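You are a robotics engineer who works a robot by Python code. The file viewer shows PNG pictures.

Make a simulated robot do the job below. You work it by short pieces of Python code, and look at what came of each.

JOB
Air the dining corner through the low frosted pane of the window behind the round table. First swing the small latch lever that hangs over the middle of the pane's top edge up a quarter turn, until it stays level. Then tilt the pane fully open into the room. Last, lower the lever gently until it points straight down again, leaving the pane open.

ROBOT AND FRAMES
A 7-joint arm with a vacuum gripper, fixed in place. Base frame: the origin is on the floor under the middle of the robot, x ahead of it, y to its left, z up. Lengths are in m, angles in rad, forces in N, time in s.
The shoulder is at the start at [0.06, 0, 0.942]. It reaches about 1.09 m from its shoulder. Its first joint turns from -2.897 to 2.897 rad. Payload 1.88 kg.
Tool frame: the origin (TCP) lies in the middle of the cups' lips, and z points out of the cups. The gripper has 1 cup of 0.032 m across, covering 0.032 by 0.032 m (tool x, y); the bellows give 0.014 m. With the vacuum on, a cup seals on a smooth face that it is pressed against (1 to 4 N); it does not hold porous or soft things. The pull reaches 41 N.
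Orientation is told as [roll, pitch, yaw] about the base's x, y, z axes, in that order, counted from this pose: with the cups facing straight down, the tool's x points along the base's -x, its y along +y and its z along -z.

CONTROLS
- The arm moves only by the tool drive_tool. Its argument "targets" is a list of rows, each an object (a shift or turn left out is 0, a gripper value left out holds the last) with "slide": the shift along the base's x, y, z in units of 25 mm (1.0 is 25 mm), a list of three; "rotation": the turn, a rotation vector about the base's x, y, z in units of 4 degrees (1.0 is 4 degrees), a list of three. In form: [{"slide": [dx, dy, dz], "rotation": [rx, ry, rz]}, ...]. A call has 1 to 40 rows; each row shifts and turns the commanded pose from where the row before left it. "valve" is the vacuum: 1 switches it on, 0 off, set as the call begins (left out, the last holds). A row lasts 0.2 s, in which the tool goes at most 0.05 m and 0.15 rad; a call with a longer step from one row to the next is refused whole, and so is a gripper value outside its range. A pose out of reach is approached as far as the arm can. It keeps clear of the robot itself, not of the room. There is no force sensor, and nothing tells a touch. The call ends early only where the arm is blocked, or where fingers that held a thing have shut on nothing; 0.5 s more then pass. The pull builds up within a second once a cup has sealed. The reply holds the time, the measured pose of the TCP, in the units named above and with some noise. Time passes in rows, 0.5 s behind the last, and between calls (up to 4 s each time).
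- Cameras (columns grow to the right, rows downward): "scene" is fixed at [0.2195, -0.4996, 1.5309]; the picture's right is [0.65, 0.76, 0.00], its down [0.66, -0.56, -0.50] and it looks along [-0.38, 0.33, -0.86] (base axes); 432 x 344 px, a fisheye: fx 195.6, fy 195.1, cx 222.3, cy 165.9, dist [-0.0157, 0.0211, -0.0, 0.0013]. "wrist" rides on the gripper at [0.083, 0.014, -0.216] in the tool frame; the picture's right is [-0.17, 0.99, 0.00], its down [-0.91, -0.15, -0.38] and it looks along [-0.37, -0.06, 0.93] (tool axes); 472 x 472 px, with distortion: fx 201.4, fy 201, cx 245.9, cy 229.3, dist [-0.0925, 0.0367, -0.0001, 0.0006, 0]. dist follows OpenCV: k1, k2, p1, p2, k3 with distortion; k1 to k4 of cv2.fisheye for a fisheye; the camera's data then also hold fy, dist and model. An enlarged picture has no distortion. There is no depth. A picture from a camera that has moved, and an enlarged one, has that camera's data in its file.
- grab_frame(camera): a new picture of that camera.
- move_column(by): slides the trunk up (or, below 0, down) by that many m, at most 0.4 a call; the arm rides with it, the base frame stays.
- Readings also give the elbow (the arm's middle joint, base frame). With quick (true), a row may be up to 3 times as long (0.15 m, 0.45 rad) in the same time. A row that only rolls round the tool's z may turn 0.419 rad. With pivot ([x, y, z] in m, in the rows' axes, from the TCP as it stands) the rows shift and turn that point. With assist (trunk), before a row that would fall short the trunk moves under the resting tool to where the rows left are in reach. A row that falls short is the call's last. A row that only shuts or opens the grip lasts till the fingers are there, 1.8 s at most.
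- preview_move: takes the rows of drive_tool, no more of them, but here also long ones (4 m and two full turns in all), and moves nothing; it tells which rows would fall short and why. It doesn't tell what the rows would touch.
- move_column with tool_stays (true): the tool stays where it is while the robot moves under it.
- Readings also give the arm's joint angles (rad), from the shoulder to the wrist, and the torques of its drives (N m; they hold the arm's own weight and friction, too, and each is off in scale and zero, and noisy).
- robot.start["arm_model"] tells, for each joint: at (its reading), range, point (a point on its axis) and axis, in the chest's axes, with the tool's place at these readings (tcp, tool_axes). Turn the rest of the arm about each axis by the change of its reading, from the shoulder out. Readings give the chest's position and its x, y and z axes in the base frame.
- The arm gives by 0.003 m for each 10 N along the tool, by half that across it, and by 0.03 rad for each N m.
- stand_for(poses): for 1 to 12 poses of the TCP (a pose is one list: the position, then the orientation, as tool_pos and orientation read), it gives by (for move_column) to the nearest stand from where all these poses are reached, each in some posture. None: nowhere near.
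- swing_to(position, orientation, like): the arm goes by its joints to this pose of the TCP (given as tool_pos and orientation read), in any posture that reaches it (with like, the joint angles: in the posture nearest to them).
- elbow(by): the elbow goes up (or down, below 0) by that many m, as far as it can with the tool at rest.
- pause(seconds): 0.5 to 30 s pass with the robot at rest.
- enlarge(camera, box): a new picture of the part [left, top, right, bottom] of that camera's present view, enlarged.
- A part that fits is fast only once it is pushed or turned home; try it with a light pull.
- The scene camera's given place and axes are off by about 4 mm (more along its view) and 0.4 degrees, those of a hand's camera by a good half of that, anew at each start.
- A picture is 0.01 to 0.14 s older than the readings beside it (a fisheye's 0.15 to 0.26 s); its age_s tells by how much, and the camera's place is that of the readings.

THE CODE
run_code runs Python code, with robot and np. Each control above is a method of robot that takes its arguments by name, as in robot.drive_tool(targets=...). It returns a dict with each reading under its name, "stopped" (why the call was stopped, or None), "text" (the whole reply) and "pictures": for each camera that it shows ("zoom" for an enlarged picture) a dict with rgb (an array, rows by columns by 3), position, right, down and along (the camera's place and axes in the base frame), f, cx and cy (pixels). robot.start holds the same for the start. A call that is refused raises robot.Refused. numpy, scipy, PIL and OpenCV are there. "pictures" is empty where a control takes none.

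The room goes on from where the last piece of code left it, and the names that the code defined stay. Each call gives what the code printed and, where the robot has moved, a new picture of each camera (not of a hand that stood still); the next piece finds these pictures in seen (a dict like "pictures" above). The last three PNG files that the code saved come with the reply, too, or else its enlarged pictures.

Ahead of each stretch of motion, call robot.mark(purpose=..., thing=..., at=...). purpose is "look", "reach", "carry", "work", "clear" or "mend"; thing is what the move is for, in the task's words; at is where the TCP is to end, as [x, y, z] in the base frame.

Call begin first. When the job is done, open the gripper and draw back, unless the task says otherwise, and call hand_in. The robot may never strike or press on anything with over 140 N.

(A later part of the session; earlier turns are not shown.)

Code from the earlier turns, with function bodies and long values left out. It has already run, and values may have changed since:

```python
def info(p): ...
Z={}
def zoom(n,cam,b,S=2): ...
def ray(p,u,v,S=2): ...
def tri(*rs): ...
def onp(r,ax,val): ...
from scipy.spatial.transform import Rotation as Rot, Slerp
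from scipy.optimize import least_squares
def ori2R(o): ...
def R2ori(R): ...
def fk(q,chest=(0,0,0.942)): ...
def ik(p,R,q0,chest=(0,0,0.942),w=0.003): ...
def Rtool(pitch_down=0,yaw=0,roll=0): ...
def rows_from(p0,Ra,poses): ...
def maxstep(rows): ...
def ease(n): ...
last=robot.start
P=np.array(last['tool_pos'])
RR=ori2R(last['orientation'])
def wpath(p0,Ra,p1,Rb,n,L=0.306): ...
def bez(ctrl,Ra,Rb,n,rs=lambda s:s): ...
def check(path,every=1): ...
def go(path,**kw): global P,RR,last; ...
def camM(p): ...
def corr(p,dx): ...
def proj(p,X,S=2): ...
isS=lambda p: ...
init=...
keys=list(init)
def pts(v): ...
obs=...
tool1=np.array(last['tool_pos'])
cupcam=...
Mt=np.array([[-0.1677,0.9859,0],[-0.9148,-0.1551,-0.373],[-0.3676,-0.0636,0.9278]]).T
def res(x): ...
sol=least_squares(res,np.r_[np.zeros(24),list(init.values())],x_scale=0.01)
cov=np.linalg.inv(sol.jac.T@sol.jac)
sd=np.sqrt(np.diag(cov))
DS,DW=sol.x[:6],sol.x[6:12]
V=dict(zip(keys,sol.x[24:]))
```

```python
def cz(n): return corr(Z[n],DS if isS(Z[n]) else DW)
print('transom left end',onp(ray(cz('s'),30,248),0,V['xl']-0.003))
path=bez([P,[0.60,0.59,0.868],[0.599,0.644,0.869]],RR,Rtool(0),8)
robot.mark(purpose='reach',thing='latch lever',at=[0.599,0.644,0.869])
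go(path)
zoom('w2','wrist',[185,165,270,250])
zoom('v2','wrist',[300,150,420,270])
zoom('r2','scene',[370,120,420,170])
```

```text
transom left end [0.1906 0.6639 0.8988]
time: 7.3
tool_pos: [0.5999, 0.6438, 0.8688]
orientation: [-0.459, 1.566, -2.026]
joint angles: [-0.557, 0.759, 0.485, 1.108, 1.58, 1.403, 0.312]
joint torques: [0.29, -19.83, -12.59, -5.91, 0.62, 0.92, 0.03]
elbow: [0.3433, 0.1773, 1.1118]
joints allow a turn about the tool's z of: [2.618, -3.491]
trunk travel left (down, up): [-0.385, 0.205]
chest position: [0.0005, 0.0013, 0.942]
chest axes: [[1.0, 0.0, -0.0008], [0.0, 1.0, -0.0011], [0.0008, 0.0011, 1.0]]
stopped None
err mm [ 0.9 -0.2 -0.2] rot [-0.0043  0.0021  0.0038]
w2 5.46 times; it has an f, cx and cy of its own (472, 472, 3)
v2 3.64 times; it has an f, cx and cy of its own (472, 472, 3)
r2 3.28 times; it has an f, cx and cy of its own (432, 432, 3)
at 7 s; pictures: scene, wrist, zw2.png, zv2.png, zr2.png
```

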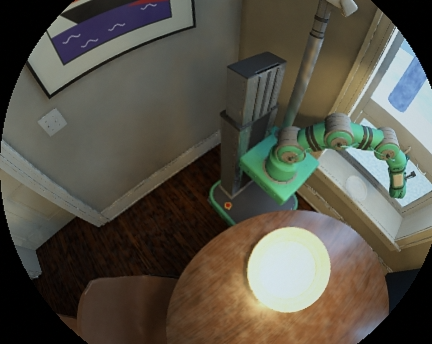

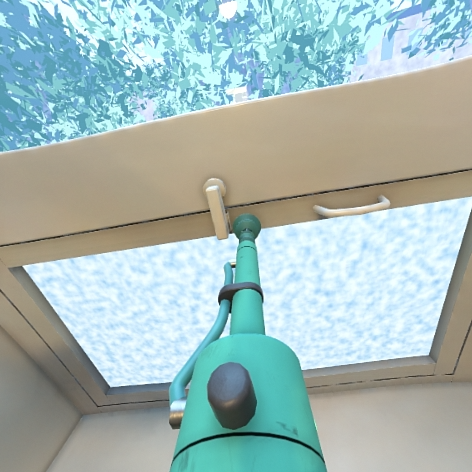

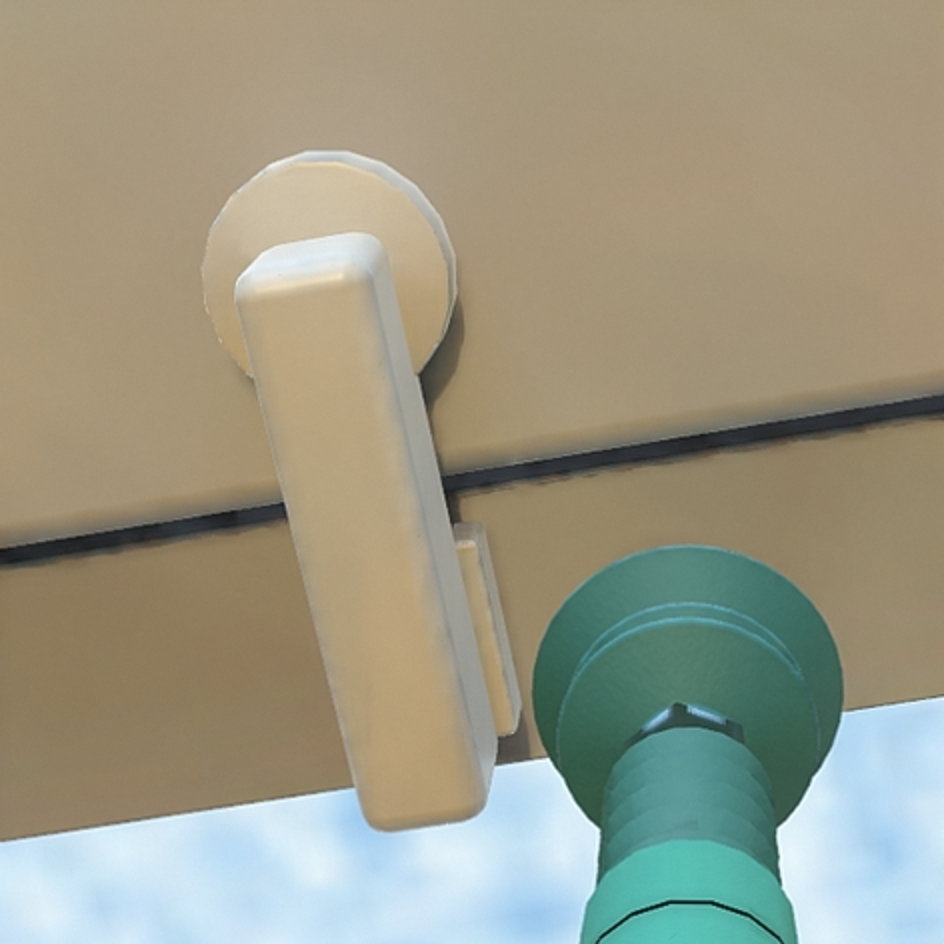

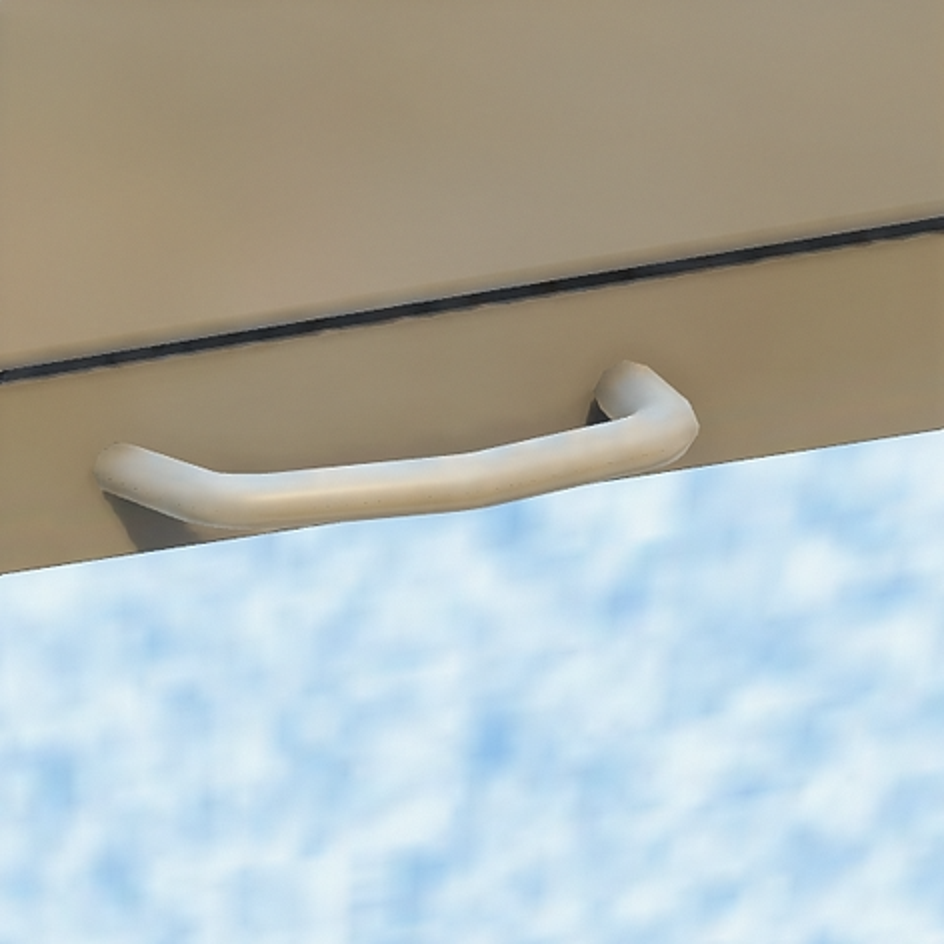

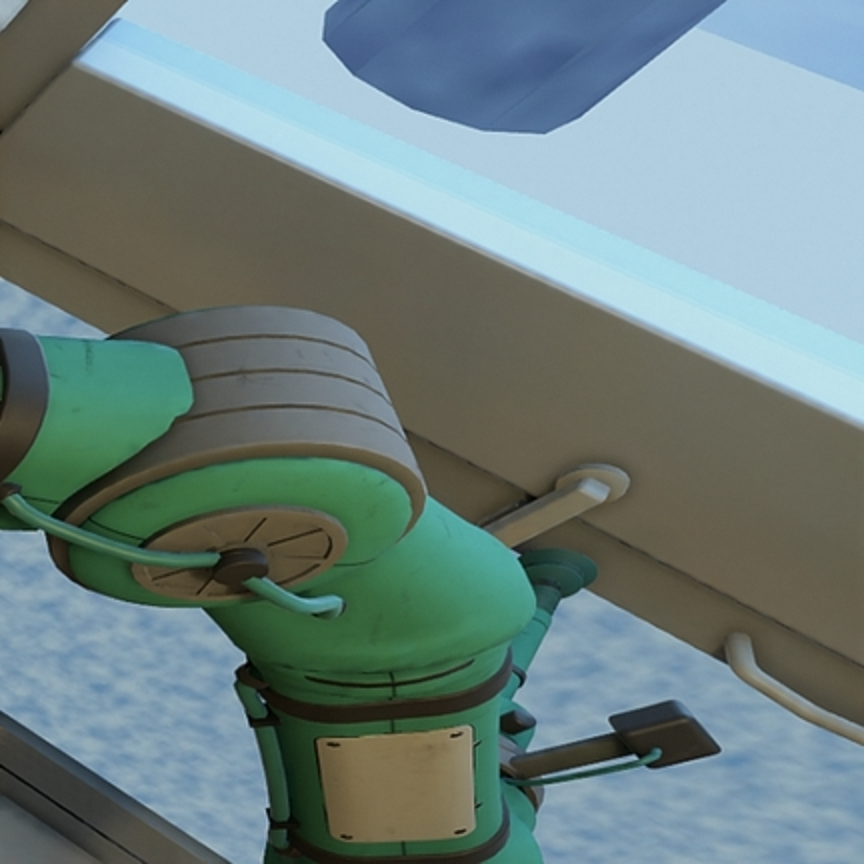

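```python
W1,W2,G=cz('w'),cz('w2'),cz('g')
for n,a1,a2,a3 in [('rose',(464,254),(326,281),(686,484)),('top',(477,254),(304,283),(682,505)),('tip',(540,862),(426,826),(421,637))]:
    print(n,tri(ray(W1,*a1),ray(W2,*a2)),tri(ray(W1,*a1),ray(W2,*a2),ray(G,*a3)))
print('h1',tri(ray(cz('v'),134,501),ray(cz('v2'),119,467)),'h2',tri(ray(cz('v'),745,405),ray(cz('v2'),624,390)))
for n,uv in dict(frontR=(437,580),backR=(464,570),keeperFrontR=(492,630),keeperBackR=(502,625)).items():
    print(n,[onp(ray(W2,*uv),1,y)[[0,2]] for y in (0.642,0.646,0.654,0.658,0.664,0.67)])
for n,uv in dict(frontL=(447,620),backL=(433,620),keeperL=(416,680),frontR=(578,520)).items():
    print(n,[onp(ray(W1,*uv),1,y)[[0,2]] for y in (0.642,0.646,0.654,0.658,0.664,0.67)])
print('frontL W2',[onp(ray(W2,302,580),1,y)[[0,2]] for y in (0.642,0.646)])
```

```text
rose (array([0.569 , 0.6499, 0.9157]), [0.0005200258203063426, 0.0005200258203063067]) (array([0.5689, 0.6534, 0.9153]), [0.0004988067583461607, 0.0009267820905080046, 0.0005491244100683773])
top (array([0.5692, 0.6378, 0.9179]), [0.000573836897764118, 0.0005738368977639605]) (array([0.5691, 0.6406, 0.9175]), [0.0005783127503543261, 0.0008330015784820863, 0.00035935937970505577])
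tip (array([0.5688, 0.6365, 0.8602]), [0.0003962631695336569, 0.00039626316953371345]) (array([0.5687, 0.6392, 0.8594]), [0.0003570894802606171, 0.0008481849153911999, 0.0007202713924522777])
h1 (array([0.6819, 0.6555, 0.8731]), [0.0003791147917593413, 0.00037911479175947195]) h2 (array([0.7526, 0.6431, 0.8769]), [0.00046880276083777054, 0.0004688027608375329])
frontR [array([0.5747, 0.8845]), array([0.574 , 0.8832]), array([0.5726, 0.8807]), array([0.5719, 0.8794]), array([0.5708, 0.8776]), array([0.5698, 0.8757])]
backR [array([0.5777, 0.8851]), array([0.577 , 0.8838]), array([0.5757, 0.8813]), array([0.5751, 0.8801]), array([0.5741, 0.8782]), array([0.5731, 0.8763])]
keeperFrontR [array([0.5792, 0.8782]), array([0.5786, 0.8768]), array([0.5773, 0.874 ]), array([0.5767, 0.8727]), array([0.5758, 0.8706]), array([0.5749, 0.8685])]
keeperBackR [array([0.5803, 0.8785]), array([0.5797, 0.8772]), array([0.5785, 0.8744]), array([0.5779, 0.873 ]), array([0.577, 0.871]), array([0.5762, 0.8689])]
frontL [array([0.5629, 0.8845]), array([0.5632, 0.8832]), array([0.5636, 0.8806]), array([0.5638, 0.8793]), array([0.5641, 0.8773]), array([0.5644, 0.8754])]
backL [array([0.5616, 0.8847]), array([0.5618, 0.8834]), array([0.5622, 0.8808]), array([0.5624, 0.8795]), array([0.5627, 0.8776]), array([0.563 , 0.8756])]
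keeperL [array([0.5593, 0.8791]), array([0.5594, 0.8777]), array([0.5597, 0.8749]), array([0.5599, 0.8736]), array([0.5601, 0.8715]), array([0.5604, 0.8694])]
frontR [array([0.5763, 0.892 ]), array([0.5767, 0.8908]), array([0.5776, 0.8885]), array([0.578 , 0.8873]), array([0.5786, 0.8855]), array([0.5792, 0.8837])]
frontL W2 [array([0.561 , 0.8868]), array([0.56  , 0.8856])]
at 7 s; pictures: none, as the robot has not moved
```

```python
zoom('s2','wrist',[0,225,80,305])
zoom('t2','wrist',[400,320,472,392])
zoom('u2','wrist',[65,355,135,425])
for n in ('w2','v2','s2','t2','u2'): print(Z[n]['position'],Z[n]['along'])
```

```text
s2 5.53 times; it has an f, cx and cy of its own (472, 472, 3)
t2 6.13 times; it has an f, cx and cy of its own (472, 472, 3)
u2 6.24 times; it has an f, cx and cy of its own (472, 472, 3)
[0.6135 0.4282 0.9517] [-0.0668  0.9255 -0.3729]
[0.6135 0.4282 0.9517] [-0.0668  0.9255 -0.3729]
[0.6135 0.4282 0.9517] [-0.0668  0.9255 -0.3729]
[0.6135 0.4282 0.9517] [-0.0668  0.9255 -0.3729]
[0.6135 0.4282 0.9517] [-0.0668  0.9255 -0.3729]
at 7 s; pictures: zs2.png, zt2.png, zu2.png
```

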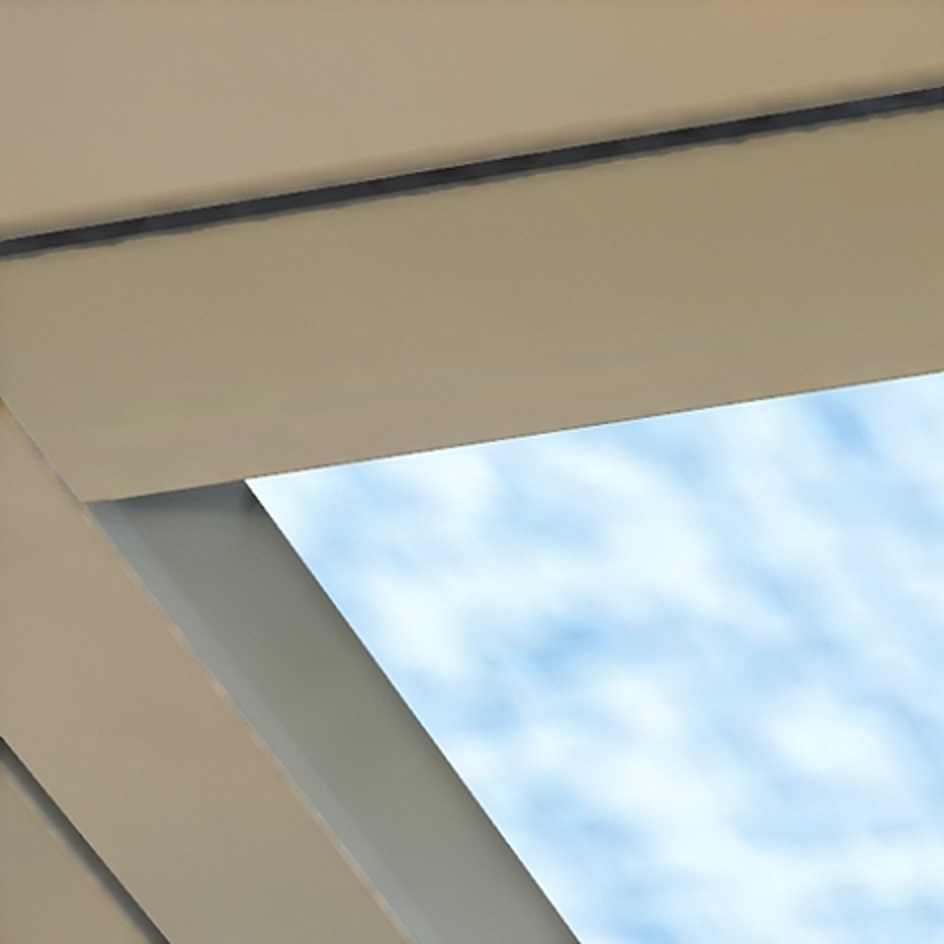

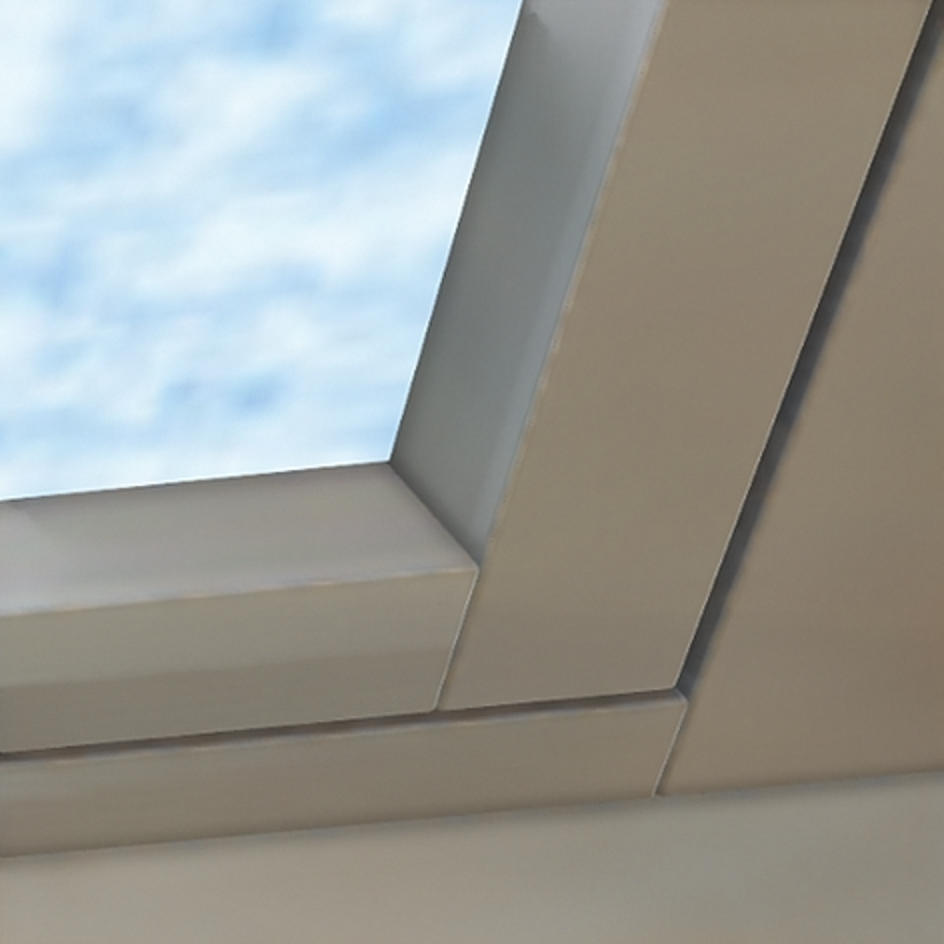

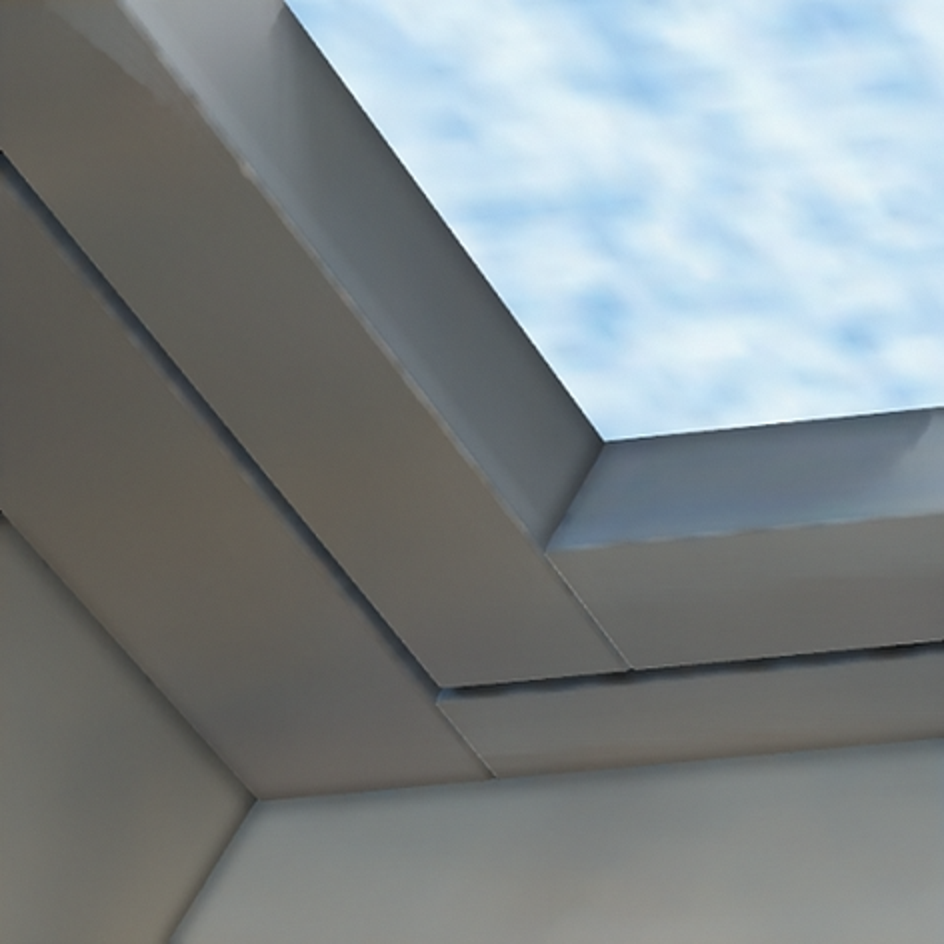

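```python
obs2=obs+[('s2','iTL',86,502,2),('t2','gBR',389,461,2),('t2','iBR',478,568,2),('t2','sBR',675,686,2),('u2','gBL',604,441,2),('u2','iBL',544,553,2),('u2','sBL',442,688,2),('u2','rL',257,799,2),
('v2','h1',119,467,4),('v2','h2',624,390,4),('w2','rose',326,281,3),('w2','lt',304,280,5),('w2','lb',426,826,4)]
def res2(x):
    ds,dw=x[:6],x[6:12];dd=x[12:30].reshape(3,6);v=dict(zip(keys,x[30:]));D=pts(v);r=[]
    for n,k_,u,v_,sg in obs2:
        p=Z[n];p=corr(p,ds if isS(p) else dw+dd[0 if n in 'df' else 2 if n.endswith('2') else 1]); r+=list((proj(p,D[k_])-[u,v_])/sg)
    p=Z['x'];X=p['position']+camM(p)@np.array([0,-.0025,.2317])
    r+=list((proj(corr(p,dw),X)-[470,368])/6)
    r+=list((proj(corr(Z['c'],ds),robot.start['tool_pos'])-[276,222])/2.5)
    r+=list(ds/[.004,.004,.006,.006,.006,.006])+list(dw/[.002,.002,.003,.004,.004,.004])+list((dd/([.0007]*3+[.002]*3)).ravel())
    return np.array(r)
sol=least_squares(res2,np.r_[np.zeros(30),list(V.values())],x_scale=0.01)
cov=np.linalg.inv(sol.jac.T@sol.jac);sd=np.sqrt(np.diag(cov))
DS,DW=sol.x[:6],sol.x[6:12];DD=sol.x[12:30].reshape(3,6);print(DS,DW,DD);V=dict(zip(keys,sol.x[30:]))
for k_,s_ in zip(keys,sd[30:]): print(k_,round(V[k_],4),round(s_,4))
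print(sol.fun.round(1))
W2=corr(Z['w2'],DW+DD[2]);W1=corr(Z['w'],DW+DD[1]);G=cz('g')
print('cup L,R',onp(ray(W2,532,692),1,0.644),onp(ray(W2,844,692),1,0.644))
for n,uv in dict(frontL=(302,580),backR=(464,570),keeperFrontR=(492,630),keeperBackR=(502,625)).items():
    print(n,[onp(ray(W2,*uv),1,y)[0].round(4) for y in (0.642,0.646,0.65,0.654,0.658,0.664,0.67)])
for n,uv in dict(backL=(433,620),keeperL=(416,680),frontR=(578,520)).items():
    print(n,[onp(ray(W1,*uv),1,y)[0].round(4) for y in (0.642,0.646,0.65,0.654,0.658,0.664,0.67)])
for n,uv in dict(backL=(530,529),keeperLb=(462,540),keeperLf=(465,555),frontR=(590,581)).items():
    print(n,[onp(ray(G,*uv),1,y)[0].round(4) for y in (0.642,0.646,0.65,0.654,0.658,0.664,0.67)])
```

```text
[-0.0006 -0.002  -0.0007  0.0069  0.0063  0.0013] [-0.0007 -0.0003 -0.0004 -0.0008 -0.0013 -0.0013] [[ 0.0001 -0.      0.     -0.0005  0.0011 -0.0005]
 [-0.0004  0.0005  0.0004  0.0006 -0.0015  0.0007]
 [ 0.0004 -0.0005 -0.0005 -0.0004  0.0003 -0.0005]]
Y 0.6711 0.0017
yaw -0.0002 0.0023
xl 0.193 0.001
xr 0.9451 0.0018
zb 0.4832 0.0018
zt 0.8864 0.0011
w 0.0347 0.0002
g 0.0155 0.0002
rl 0.1446 0.0012
rr 0.9933 0.0021
rz 0.4563 0.0019
h1 0.6878 0.001
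h2 0.7716 0.0012
hz 0.868 0.0011
px 0.5689 0.0008
pz 0.9149 0.0011
ro 0.0156 0.0016
lf 0.0284 0.0016
lt 0.9175 0.0011
lb 0.858 0.0013
[ 0.3 -0.5  1.   0.9 -0.4  0.1 -0.2  0.2 -0.1 -0.5  0.  -0.3  1.1  0.3
  0.6  0.1 -0.3  0.  -1.4  0.3  0.3 -0.7 -0.9 -0.  -0.1 -0.3  0.7  0.2
 -0.4  0.2 -0.9  0.1  1.  -0.8 -0.3 -0.3  0.1  0.3  0.5 -0.2 -0.3  0.4
 -0.3 -1.1 -0.3  0.4 -0.7 -0.2  1.4 -0.2 -0.9  0.8 -0.3  0.   1.1  0.2
 -1.7  0.   1.3 -0.   0.7  0.1 -0.3  0.2  0.  -0.4 -0.2  0.2 -0.6  0.6
  0.5  0.2  0.3  0.7 -0.1  0.4  1.4 -1.5 -1.2  1.1  0.5  0.7 -0.9 -1.1
  0.2  0.1 -0.5  0.1  0.4  0.2  0.3 -0.5  0.1 -0.2 -0.7  0.   0.4 -0.6
 -0.2 -0.  -0.  -0.  -0.1 -0.5 -0.1  1.2  1.1  0.2 -0.3 -0.2 -0.1 -0.2
 -0.3 -0.3  0.2 -0.   0.  -0.2  0.6 -0.3 -0.6  0.7  0.6  0.3 -0.7  0.4
  0.6 -0.7 -0.7 -0.2  0.2 -0.3]
cup L,R [0.5827 0.644  0.8707] [0.6153 0.644  0.8652]
frontL [np.float64(0.5621), np.float64(0.5611), np.float64(0.5601), np.float64(0.5592), np.float64(0.5582), np.float64(0.5568), np.float64(0.5553)]
backR [np.float64(0.5787), np.float64(0.5781), np.float64(0.5774), np.float64(0.5768), np.float64(0.5761), np.float64(0.5751), np.float64(0.5742)]
keeperFrontR [np.float64(0.5802), np.float64(0.5796), np.float64(0.579), np.float64(0.5784), np.float64(0.5778), np.float64(0.5768), np.float64(0.5759)]
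keeperBackR [np.float64(0.5814), np.float64(0.5808), np.float64(0.5802), np.float64(0.5796), np.float64(0.579), np.float64(0.5781), np.float64(0.5772)]
backL [np.float64(0.5611), np.float64(0.5613), np.float64(0.5615), np.float64(0.5617), np.float64(0.5618), np.float64(0.5621), np.float64(0.5624)]
keeperL [np.float64(0.5588), np.float64(0.5589), np.float64(0.5591), np.float64(0.5592), np.float64(0.5594), np.float64(0.5596), np.float64(0.5598)]
frontR [np.float64(0.5758), np.float64(0.5762), np.float64(0.5766), np.float64(0.577), np.float64(0.5774), np.float64(0.578), np.float64(0.5786)]
backL [np.float64(0.557), np.float64(0.5582), np.float64(0.5594), np.float64(0.5606), np.float64(0.5618), np.float64(0.5636), np.float64(0.5653)]
keeperLb [np.float64(0.5517), np.float64(0.5529), np.float64(0.554), np.float64(0.5552), np.float64(0.5564), np.float64(0.5581), np.float64(0.5599)]
keeperLf [np.float64(0.5553), np.float64(0.5565), np.float64(0.5577), np.float64(0.5589), np.float64(0.56), np.float64(0.5618), np.float64(0.5636)]
frontR [np.float64(0.5749), np.float64(0.5762), np.float64(0.5774), np.float64(0.5787), np.float64(0.5799), np.float64(0.5818), np.float64(0.5837)]
at 7 s; pictures: none, as the robot has not moved
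```

```python
PX,PZ=0.569,0.915
def cupat(phi,r=0.046,side=1,y=0.653,off=0.023):
    f_=np.radians(phi);u=np.array([-np.sin(f_),0,-np.cos(f_)]);n=np.array([np.cos(f_),0,-np.sin(f_)])
    return np.array([PX,y,PZ])+r*u+side*off*n
Rh=Rtool(0)
robot.mark(purpose='work',thing='latch lever',at=list(map(float,cupat(90))))
path=[(np.array([0.598,0.650,0.869]),Rh),(np.array([0.595,0.653,0.869]),Rh),(cupat(0),Rh),(cupat(3),Rh),(cupat(6),Rh)]
go(path)
zoom('w3','wrist',[185,165,270,250])
```

```text
time: 9.3
tool_pos: [0.5893, 0.6522, 0.868]
orientation: [-0.446, 1.565, -2.013]
joint angles: [-0.579, 0.745, 0.492, 1.122, 1.606, 1.389, 0.3]
joint torques: [-0.02, -20.13, -12.31, -5.15, 0.35, 1.08, 0.01]
elbow: [0.3379, 0.1853, 1.112]
joints allow a turn about the tool's z of: [2.793, -3.491]
trunk travel left (down, up): [-0.385, 0.205]
chest position: [0.0005, 0.0013, 0.942]
chest axes: [[1.0, 0.0, -0.0008], [0.0, 1.0, -0.0011], [0.0008, 0.0011, 1.0]]
stopped None
err mm [ 2.2343 -0.8     1.1522] rot [-0.0052  0.0025  0.0038]
w3 5.46 times; it has an f, cx and cy of its own (472, 472, 3)
at 9 s; pictures: scene, wrist, zw3.png
```

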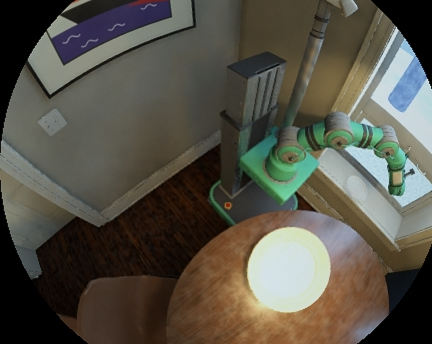

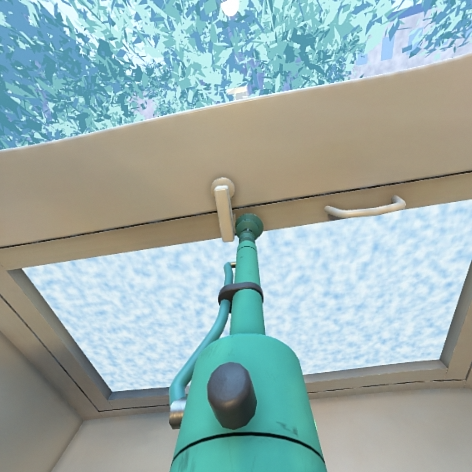

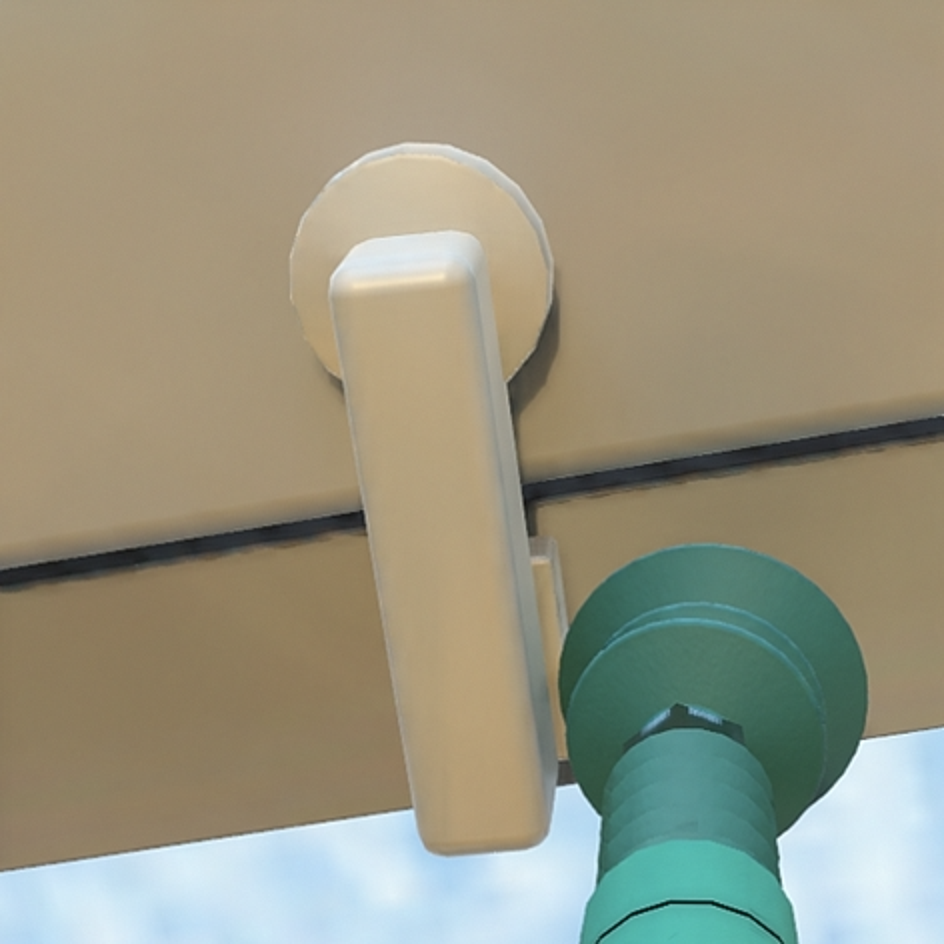

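```python
def lever(n,rose,top,tip):
    p=cz(n);r_=onp(ray(p,*rose),1,0.6555);a_=onp(ray(p,*top),1,0.643);b_=onp(ray(p,*tip),1,0.643)
    print(n,'rose',r_,'top',a_,'tip',b_,'angle',np.degrees(np.arctan2(a_[0]-b_[0],a_[2]-b_[2])))
lever('w2',(326,281),(304,283),(426,826))
lever('w3',(418,279),(399,282),(483,852))
print(onp(ray(cz('w3'),713,692),1,0.653),onp(ray(cz('w3'),688,692),1,0.653))
```

```text
w2 rose [0.5684 0.6555 0.9145] top [0.5686 0.643  0.9167] tip [0.5681 0.643  0.8573] angle 0.551303763177612
w3 rose [0.5685 0.6555 0.9156] top [0.5686 0.643  0.9178] tip [0.5645 0.643  0.8586] angle 3.9315401286183302
[0.5903 0.653  0.8684] [0.5877 0.653  0.8688]
at 9 s; pictures: none, as the robot has not moved
```

```python
go([(cupat(a_),Rh) for a_ in (9,13)])
zoom('w4','wrist',[195,165,280,250])
```

```text
time: 10.1
tool_pos: [0.5816, 0.6534, 0.8665]
orientation: [-0.508, 1.565, -2.076]
joint angles: [-0.585, 0.733, 0.504, 1.14, 1.618, 1.391, 0.281]
joint torques: [-0.15, -19.33, -12.53, -5.59, 0.2, 1.0, -0.09]
elbow: [0.3383, 0.1835, 1.1171]
joints allow a turn about the tool's z of: [2.793, -3.491]
trunk travel left (down, up): [-0.385, 0.205]
chest position: [0.0004, 0.0013, 0.942]
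chest axes: [[1.0, 0.0, -0.0008], [0.0, 1.0, -0.0012], [0.0008, 0.0012, 1.0]]
stopped None
err mm [0.5372 0.4    1.4949] rot [-0.0051  0.0028  0.0028]
w4 5.47 times; it has an f, cx and cy of its own (472, 472, 3)
at 10 s; pictures: scene, wrist, zw4.png
```

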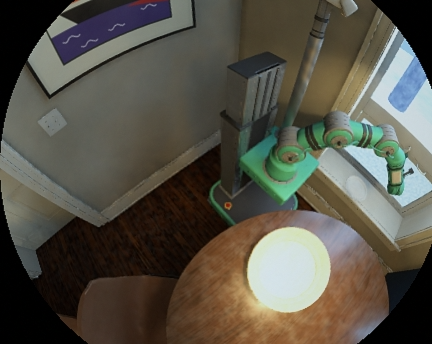

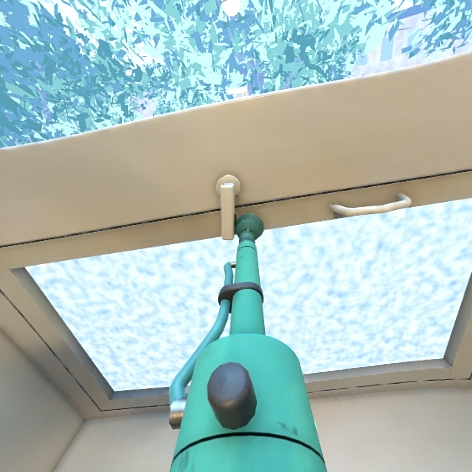

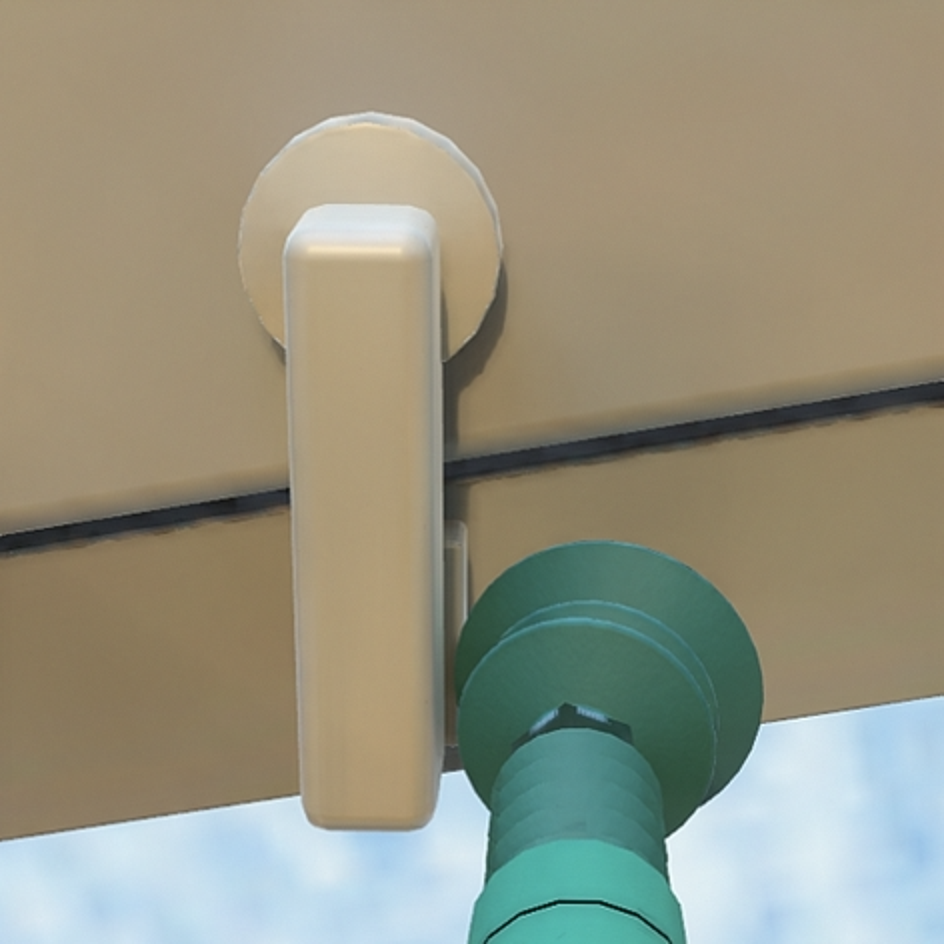

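```python
lever('w4',(369,249),(358,248),(367,828))
angs=13+(91-13)*ease(14)
go([(cupat(a_,y=0.652),Rh) for a_ in angs])
zoom('w5','wrist',[220,160,310,250])
zoom('r5','scene',[385,128,412,160])
```

```text
w4 rose [0.5688 0.6555 0.9139] top [0.5693 0.643  0.9163] tip [0.5582 0.643  0.8582] angle 10.85770932665257
time: 13.2
tool_pos: [0.5226, 0.6518, 0.8941]
orientation: [1.782, 1.567, 0.213]
joint angles: [-0.641, 0.548, 0.574, 1.316, 1.691, 1.391, 0.199]
joint torques: [0.53, -18.17, -12.71, -5.49, 0.52, 1.2, 0.08]
elbow: [0.298, 0.1809, 1.1622]
joints allow a turn about the tool's z of: [2.793, -3.665]
trunk travel left (down, up): [-0.385, 0.205]
chest position: [0.0003, 0.0013, 0.942]
chest axes: [[1.0, 0.0, -0.0006], [0.0, 1.0, -0.0012], [0.0006, 0.0012, 1.0]]
stopped None
err mm [-0.0056 -0.2     1.2937] rot [ 0.0008 -0.0037  0.0018]
w5 5.15 times; it has an f, cx and cy of its own (472, 472, 3)
r5 5.91 times; it has an f, cx and cy of its own (432, 432, 3)
at 13 s; pictures: scene, wrist, zw5.png, zr5.png
```

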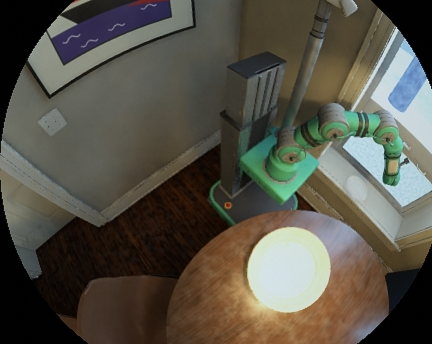

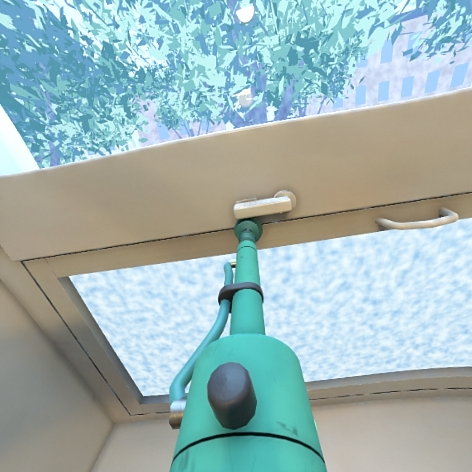

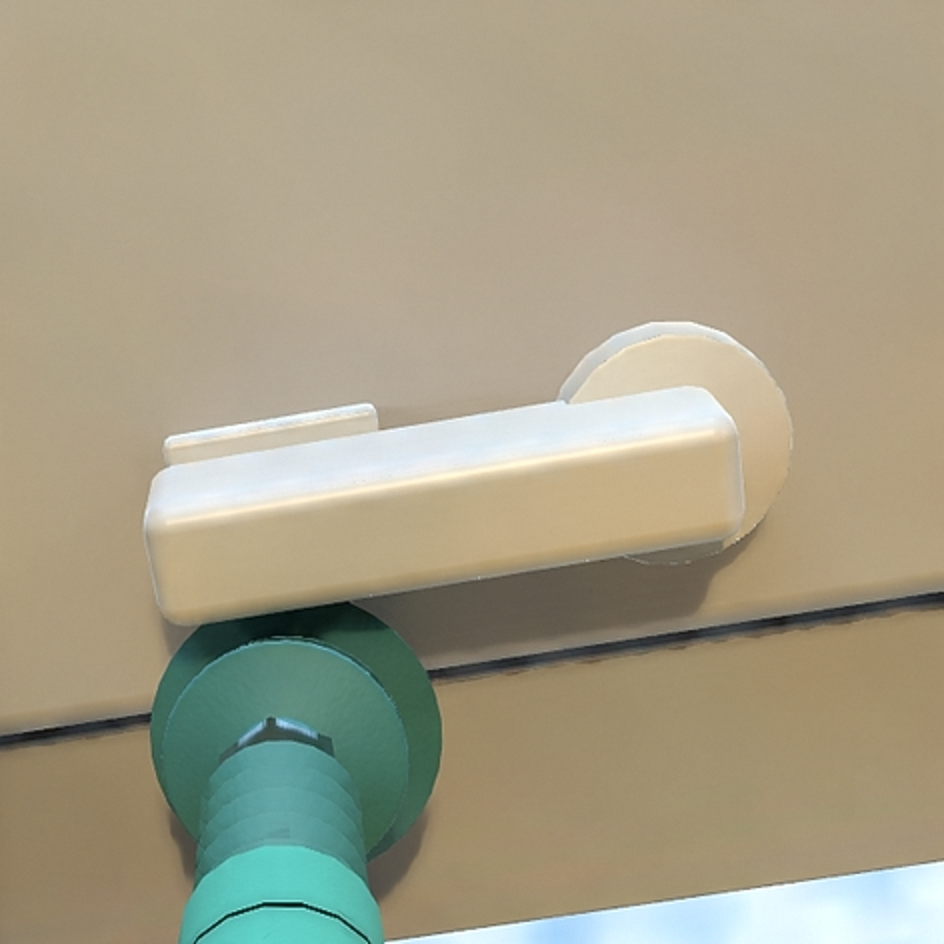

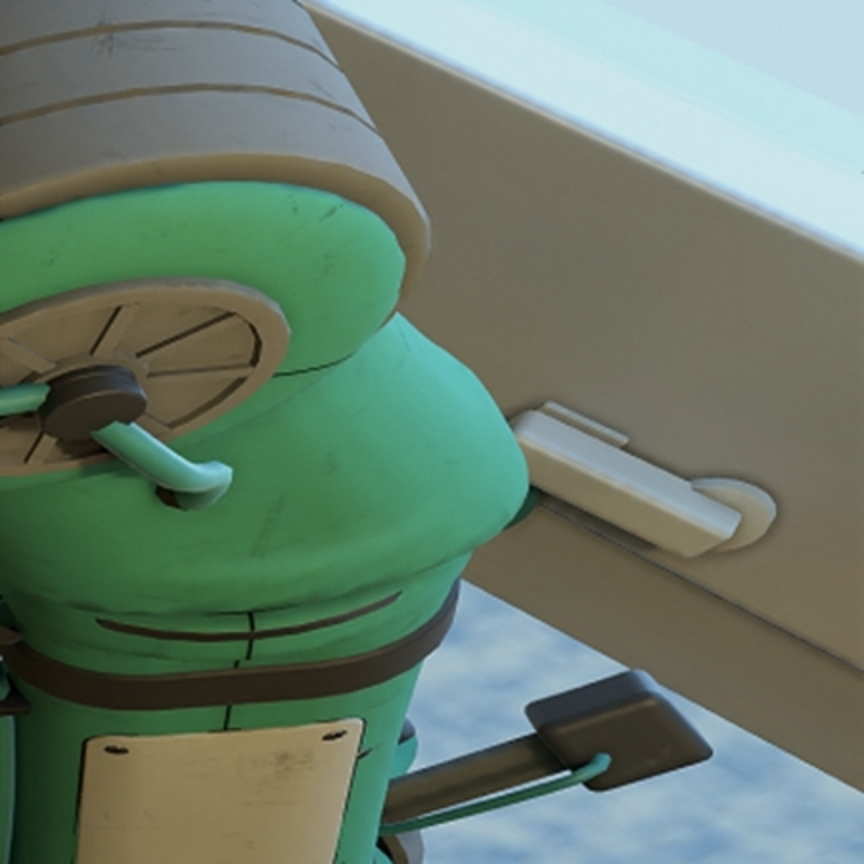

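```python
lever('w5',(679,448),(740,478),(150,572))
GX,GZ=0.53,0.812
robot.mark(purpose='reach',thing='low frosted pane',at=[GX,0.692,GZ])
path=bez([P,[0.524,0.640,0.84],[GX,0.645,GZ],[GX,0.682,GZ]],Rh,Rh,7)+[(np.array([GX,y,GZ]),Rh) for y in (0.688,0.692)]
go(path)
zoom('w6','wrist',[195,110,335,250])
```

```text
w5 rose [0.569  0.6555 0.9153] top [0.573  0.643  0.9147] tip [0.5115 0.643  0.9146] angle 89.91554739314644
time: 15.3
tool_pos: [0.5309, 0.6911, 0.8126]
orientation: [1.974, 1.57, 0.404]
joint angles: [-0.684, 0.777, 0.56, 1.141, 1.747, 1.388, 0.148]
joint torques: [0.04, -19.36, -12.29, -5.19, 0.45, 0.72, 0.08]
elbow: [0.3211, 0.2129, 1.0875]
joints allow a turn about the tool's z of: [2.793, -3.316]
trunk travel left (down, up): [-0.385, 0.205]
chest position: [0.0003, 0.0013, 0.942]
chest axes: [[1.0, -0.0001, -0.0006], [0.0001, 1.0, -0.0011], [0.0006, 0.0011, 1.0]]
stopped None
err mm [ 0.9 -0.9  0.6] rot [ 0.0003 -0.0007  0.0008]
w6 3.24 times; it has an f, cx and cy of its own (472, 472, 3)
at 15 s; pictures: scene, wrist, zw6.png
```

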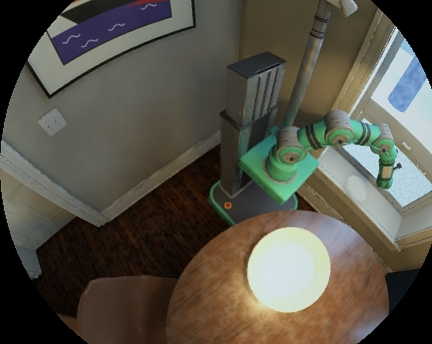

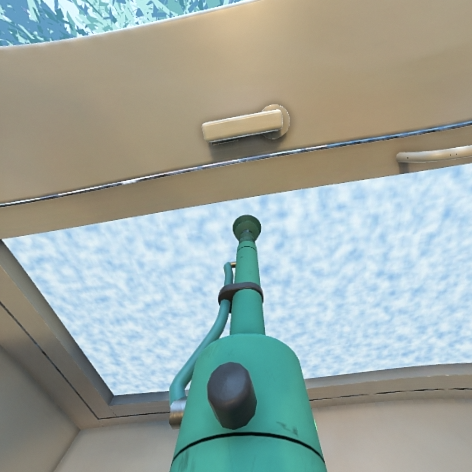

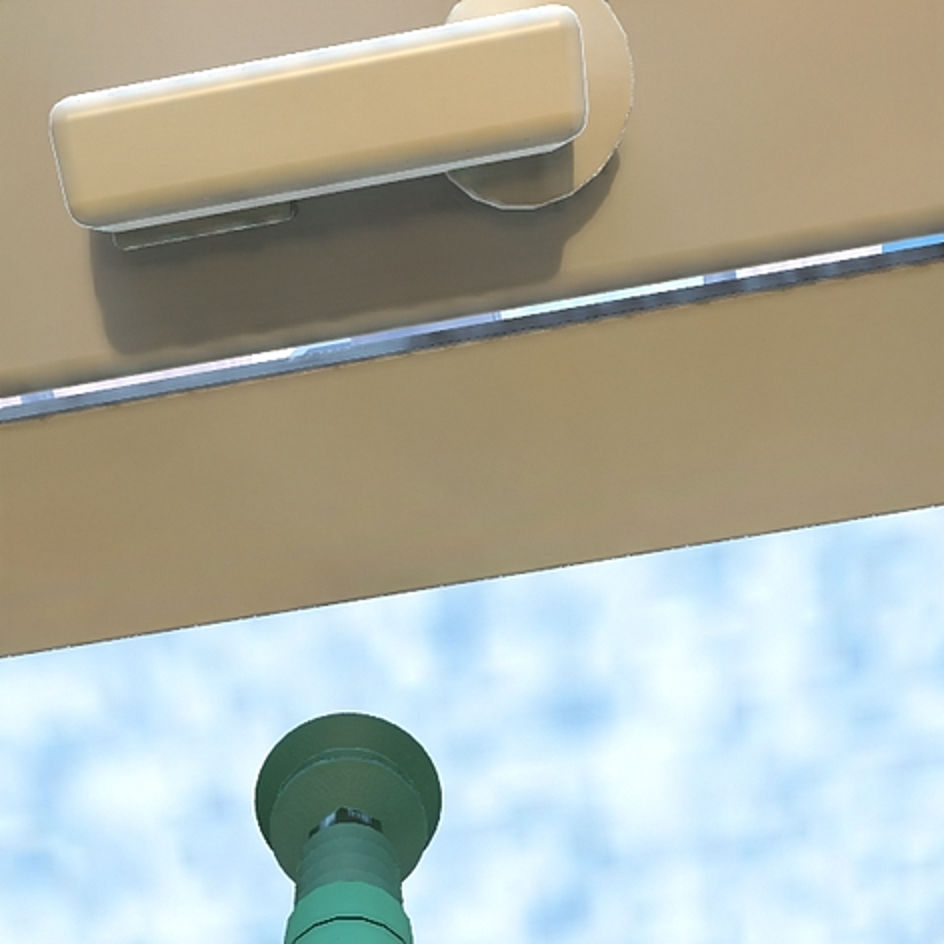

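```python
lever('w6',(530,88),(584,70),(54,165))
zoom('x6','wrist',[212,200,282,270])
p=Z['x6']
for dz in (0,.003,.006,.009): print(dz,proj(corr(p,DW),p['position']+camM(p)@(Mt.T@(np.array([0.016,0.0027,-dz])-[0.083,0.014,-0.216]))))
zoom('e6','scene',[385,150,432,225])
zoom('p6','wrist',[0,0,472,472])
T0=np.array(last['joint torques'])
```

```text
w6 rose [0.5699 0.6555 0.9144] top [0.5743 0.643  0.914 ] tip [0.5129 0.643  0.9144] angle 90.383797635664
x6 6.70 times; it has an f, cx and cy of its own (472, 472, 3)
0 [470.395  187.8694]
0.003 [470.4924 198.8302]
0.006 [470.5923 210.0674]
0.009 [470.6947 221.5917]
e6 2.83 times; it has an f, cx and cy of its own (432, 432, 3)
p6 0.94 times; it has an f, cx and cy of its own (472, 472, 3)
at 15 s; pictures: zx6.png, ze6.png, zp6.png
```

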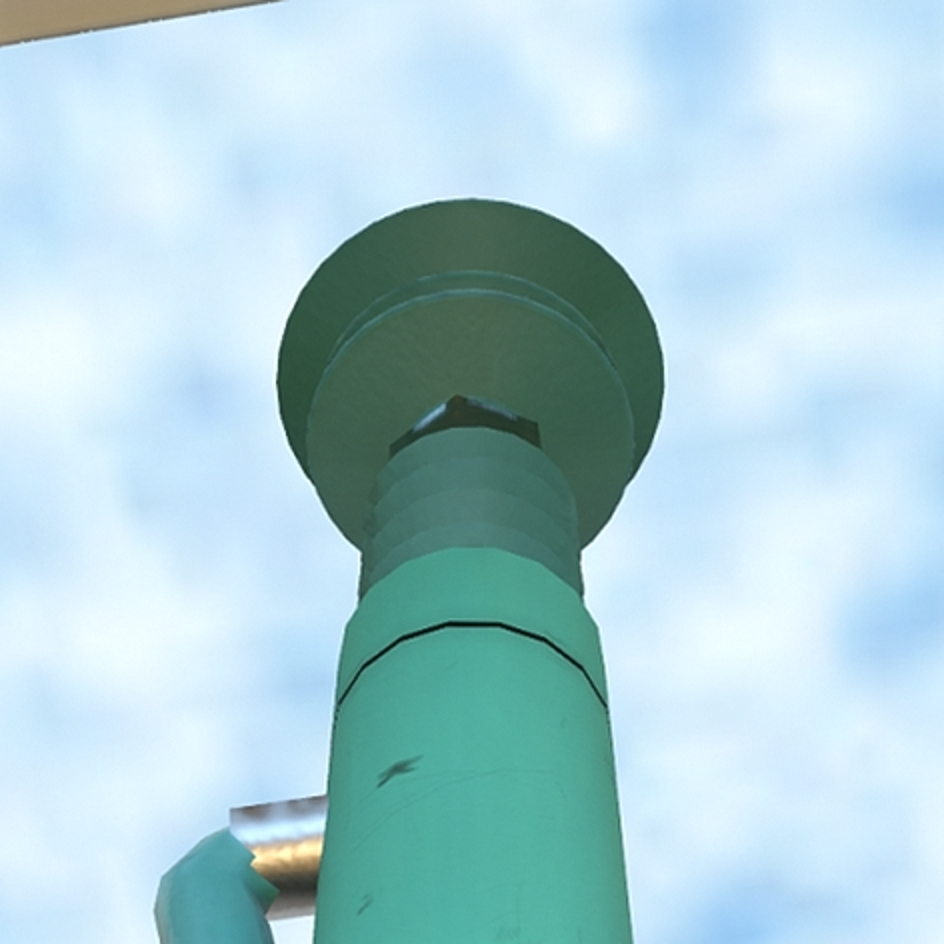

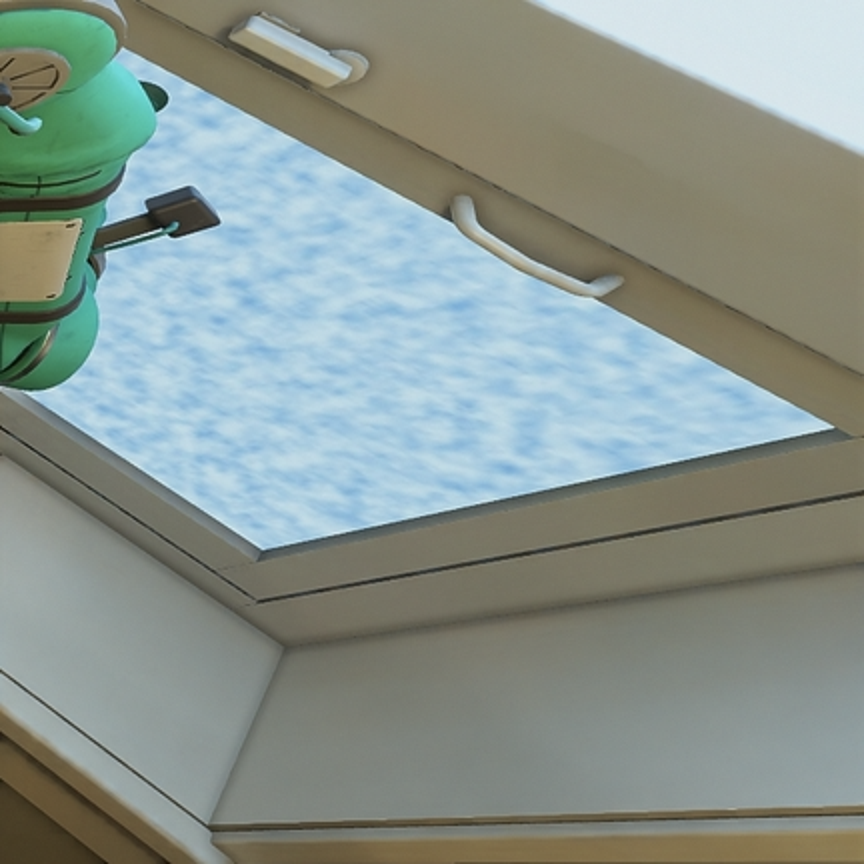

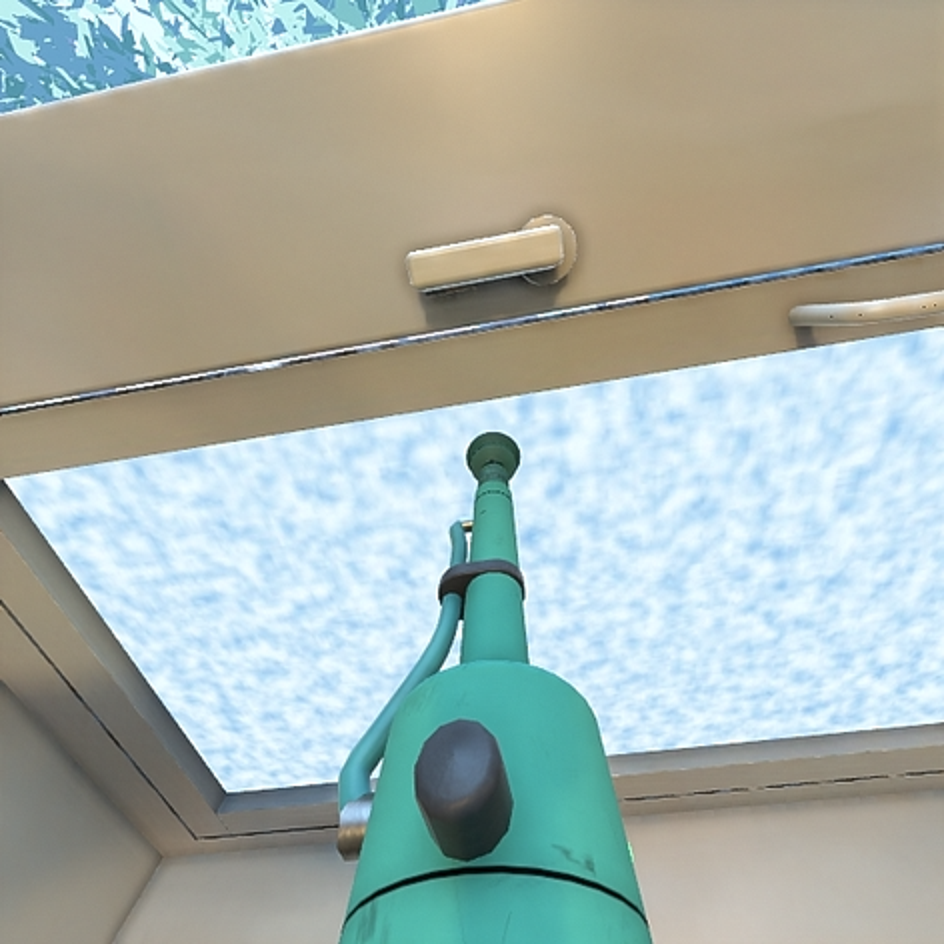

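```python
go([(np.array([GX,0.695,GZ]),Rh)]*3,valve=1)
zoom('x7','wrist',[212,200,282,270])
```

```text
time: 16.6
tool_pos: [0.5297, 0.6935, 0.813]
orientation: [1.217, 1.569, -0.352]
joint angles: [-0.689, 0.782, 0.557, 1.136, 1.752, 1.379, 0.154]
joint torques: [-21.52, -23.41, -18.53, -13.12, 1.15, 1.48, 0.08]
elbow: [0.3261, 0.221, 1.0917]
joints allow a turn about the tool's z of: [2.793, -3.316]
trunk travel left (down, up): [-0.385, 0.205]
chest position: [0.0001, -0.0012, 0.9425]
chest axes: [[1.0, 0.0, -0.0007], [0.0, 1.0, 0.0005], [0.0007, -0.0005, 1.0]]
stopped None
err mm [-0.3 -1.5  1. ] rot [-0.0006 -0.0017  0.0018]
x7 6.70 times; it has an f, cx and cy of its own (472, 472, 3)
at 17 s; pictures: scene, wrist, zx7.png
```

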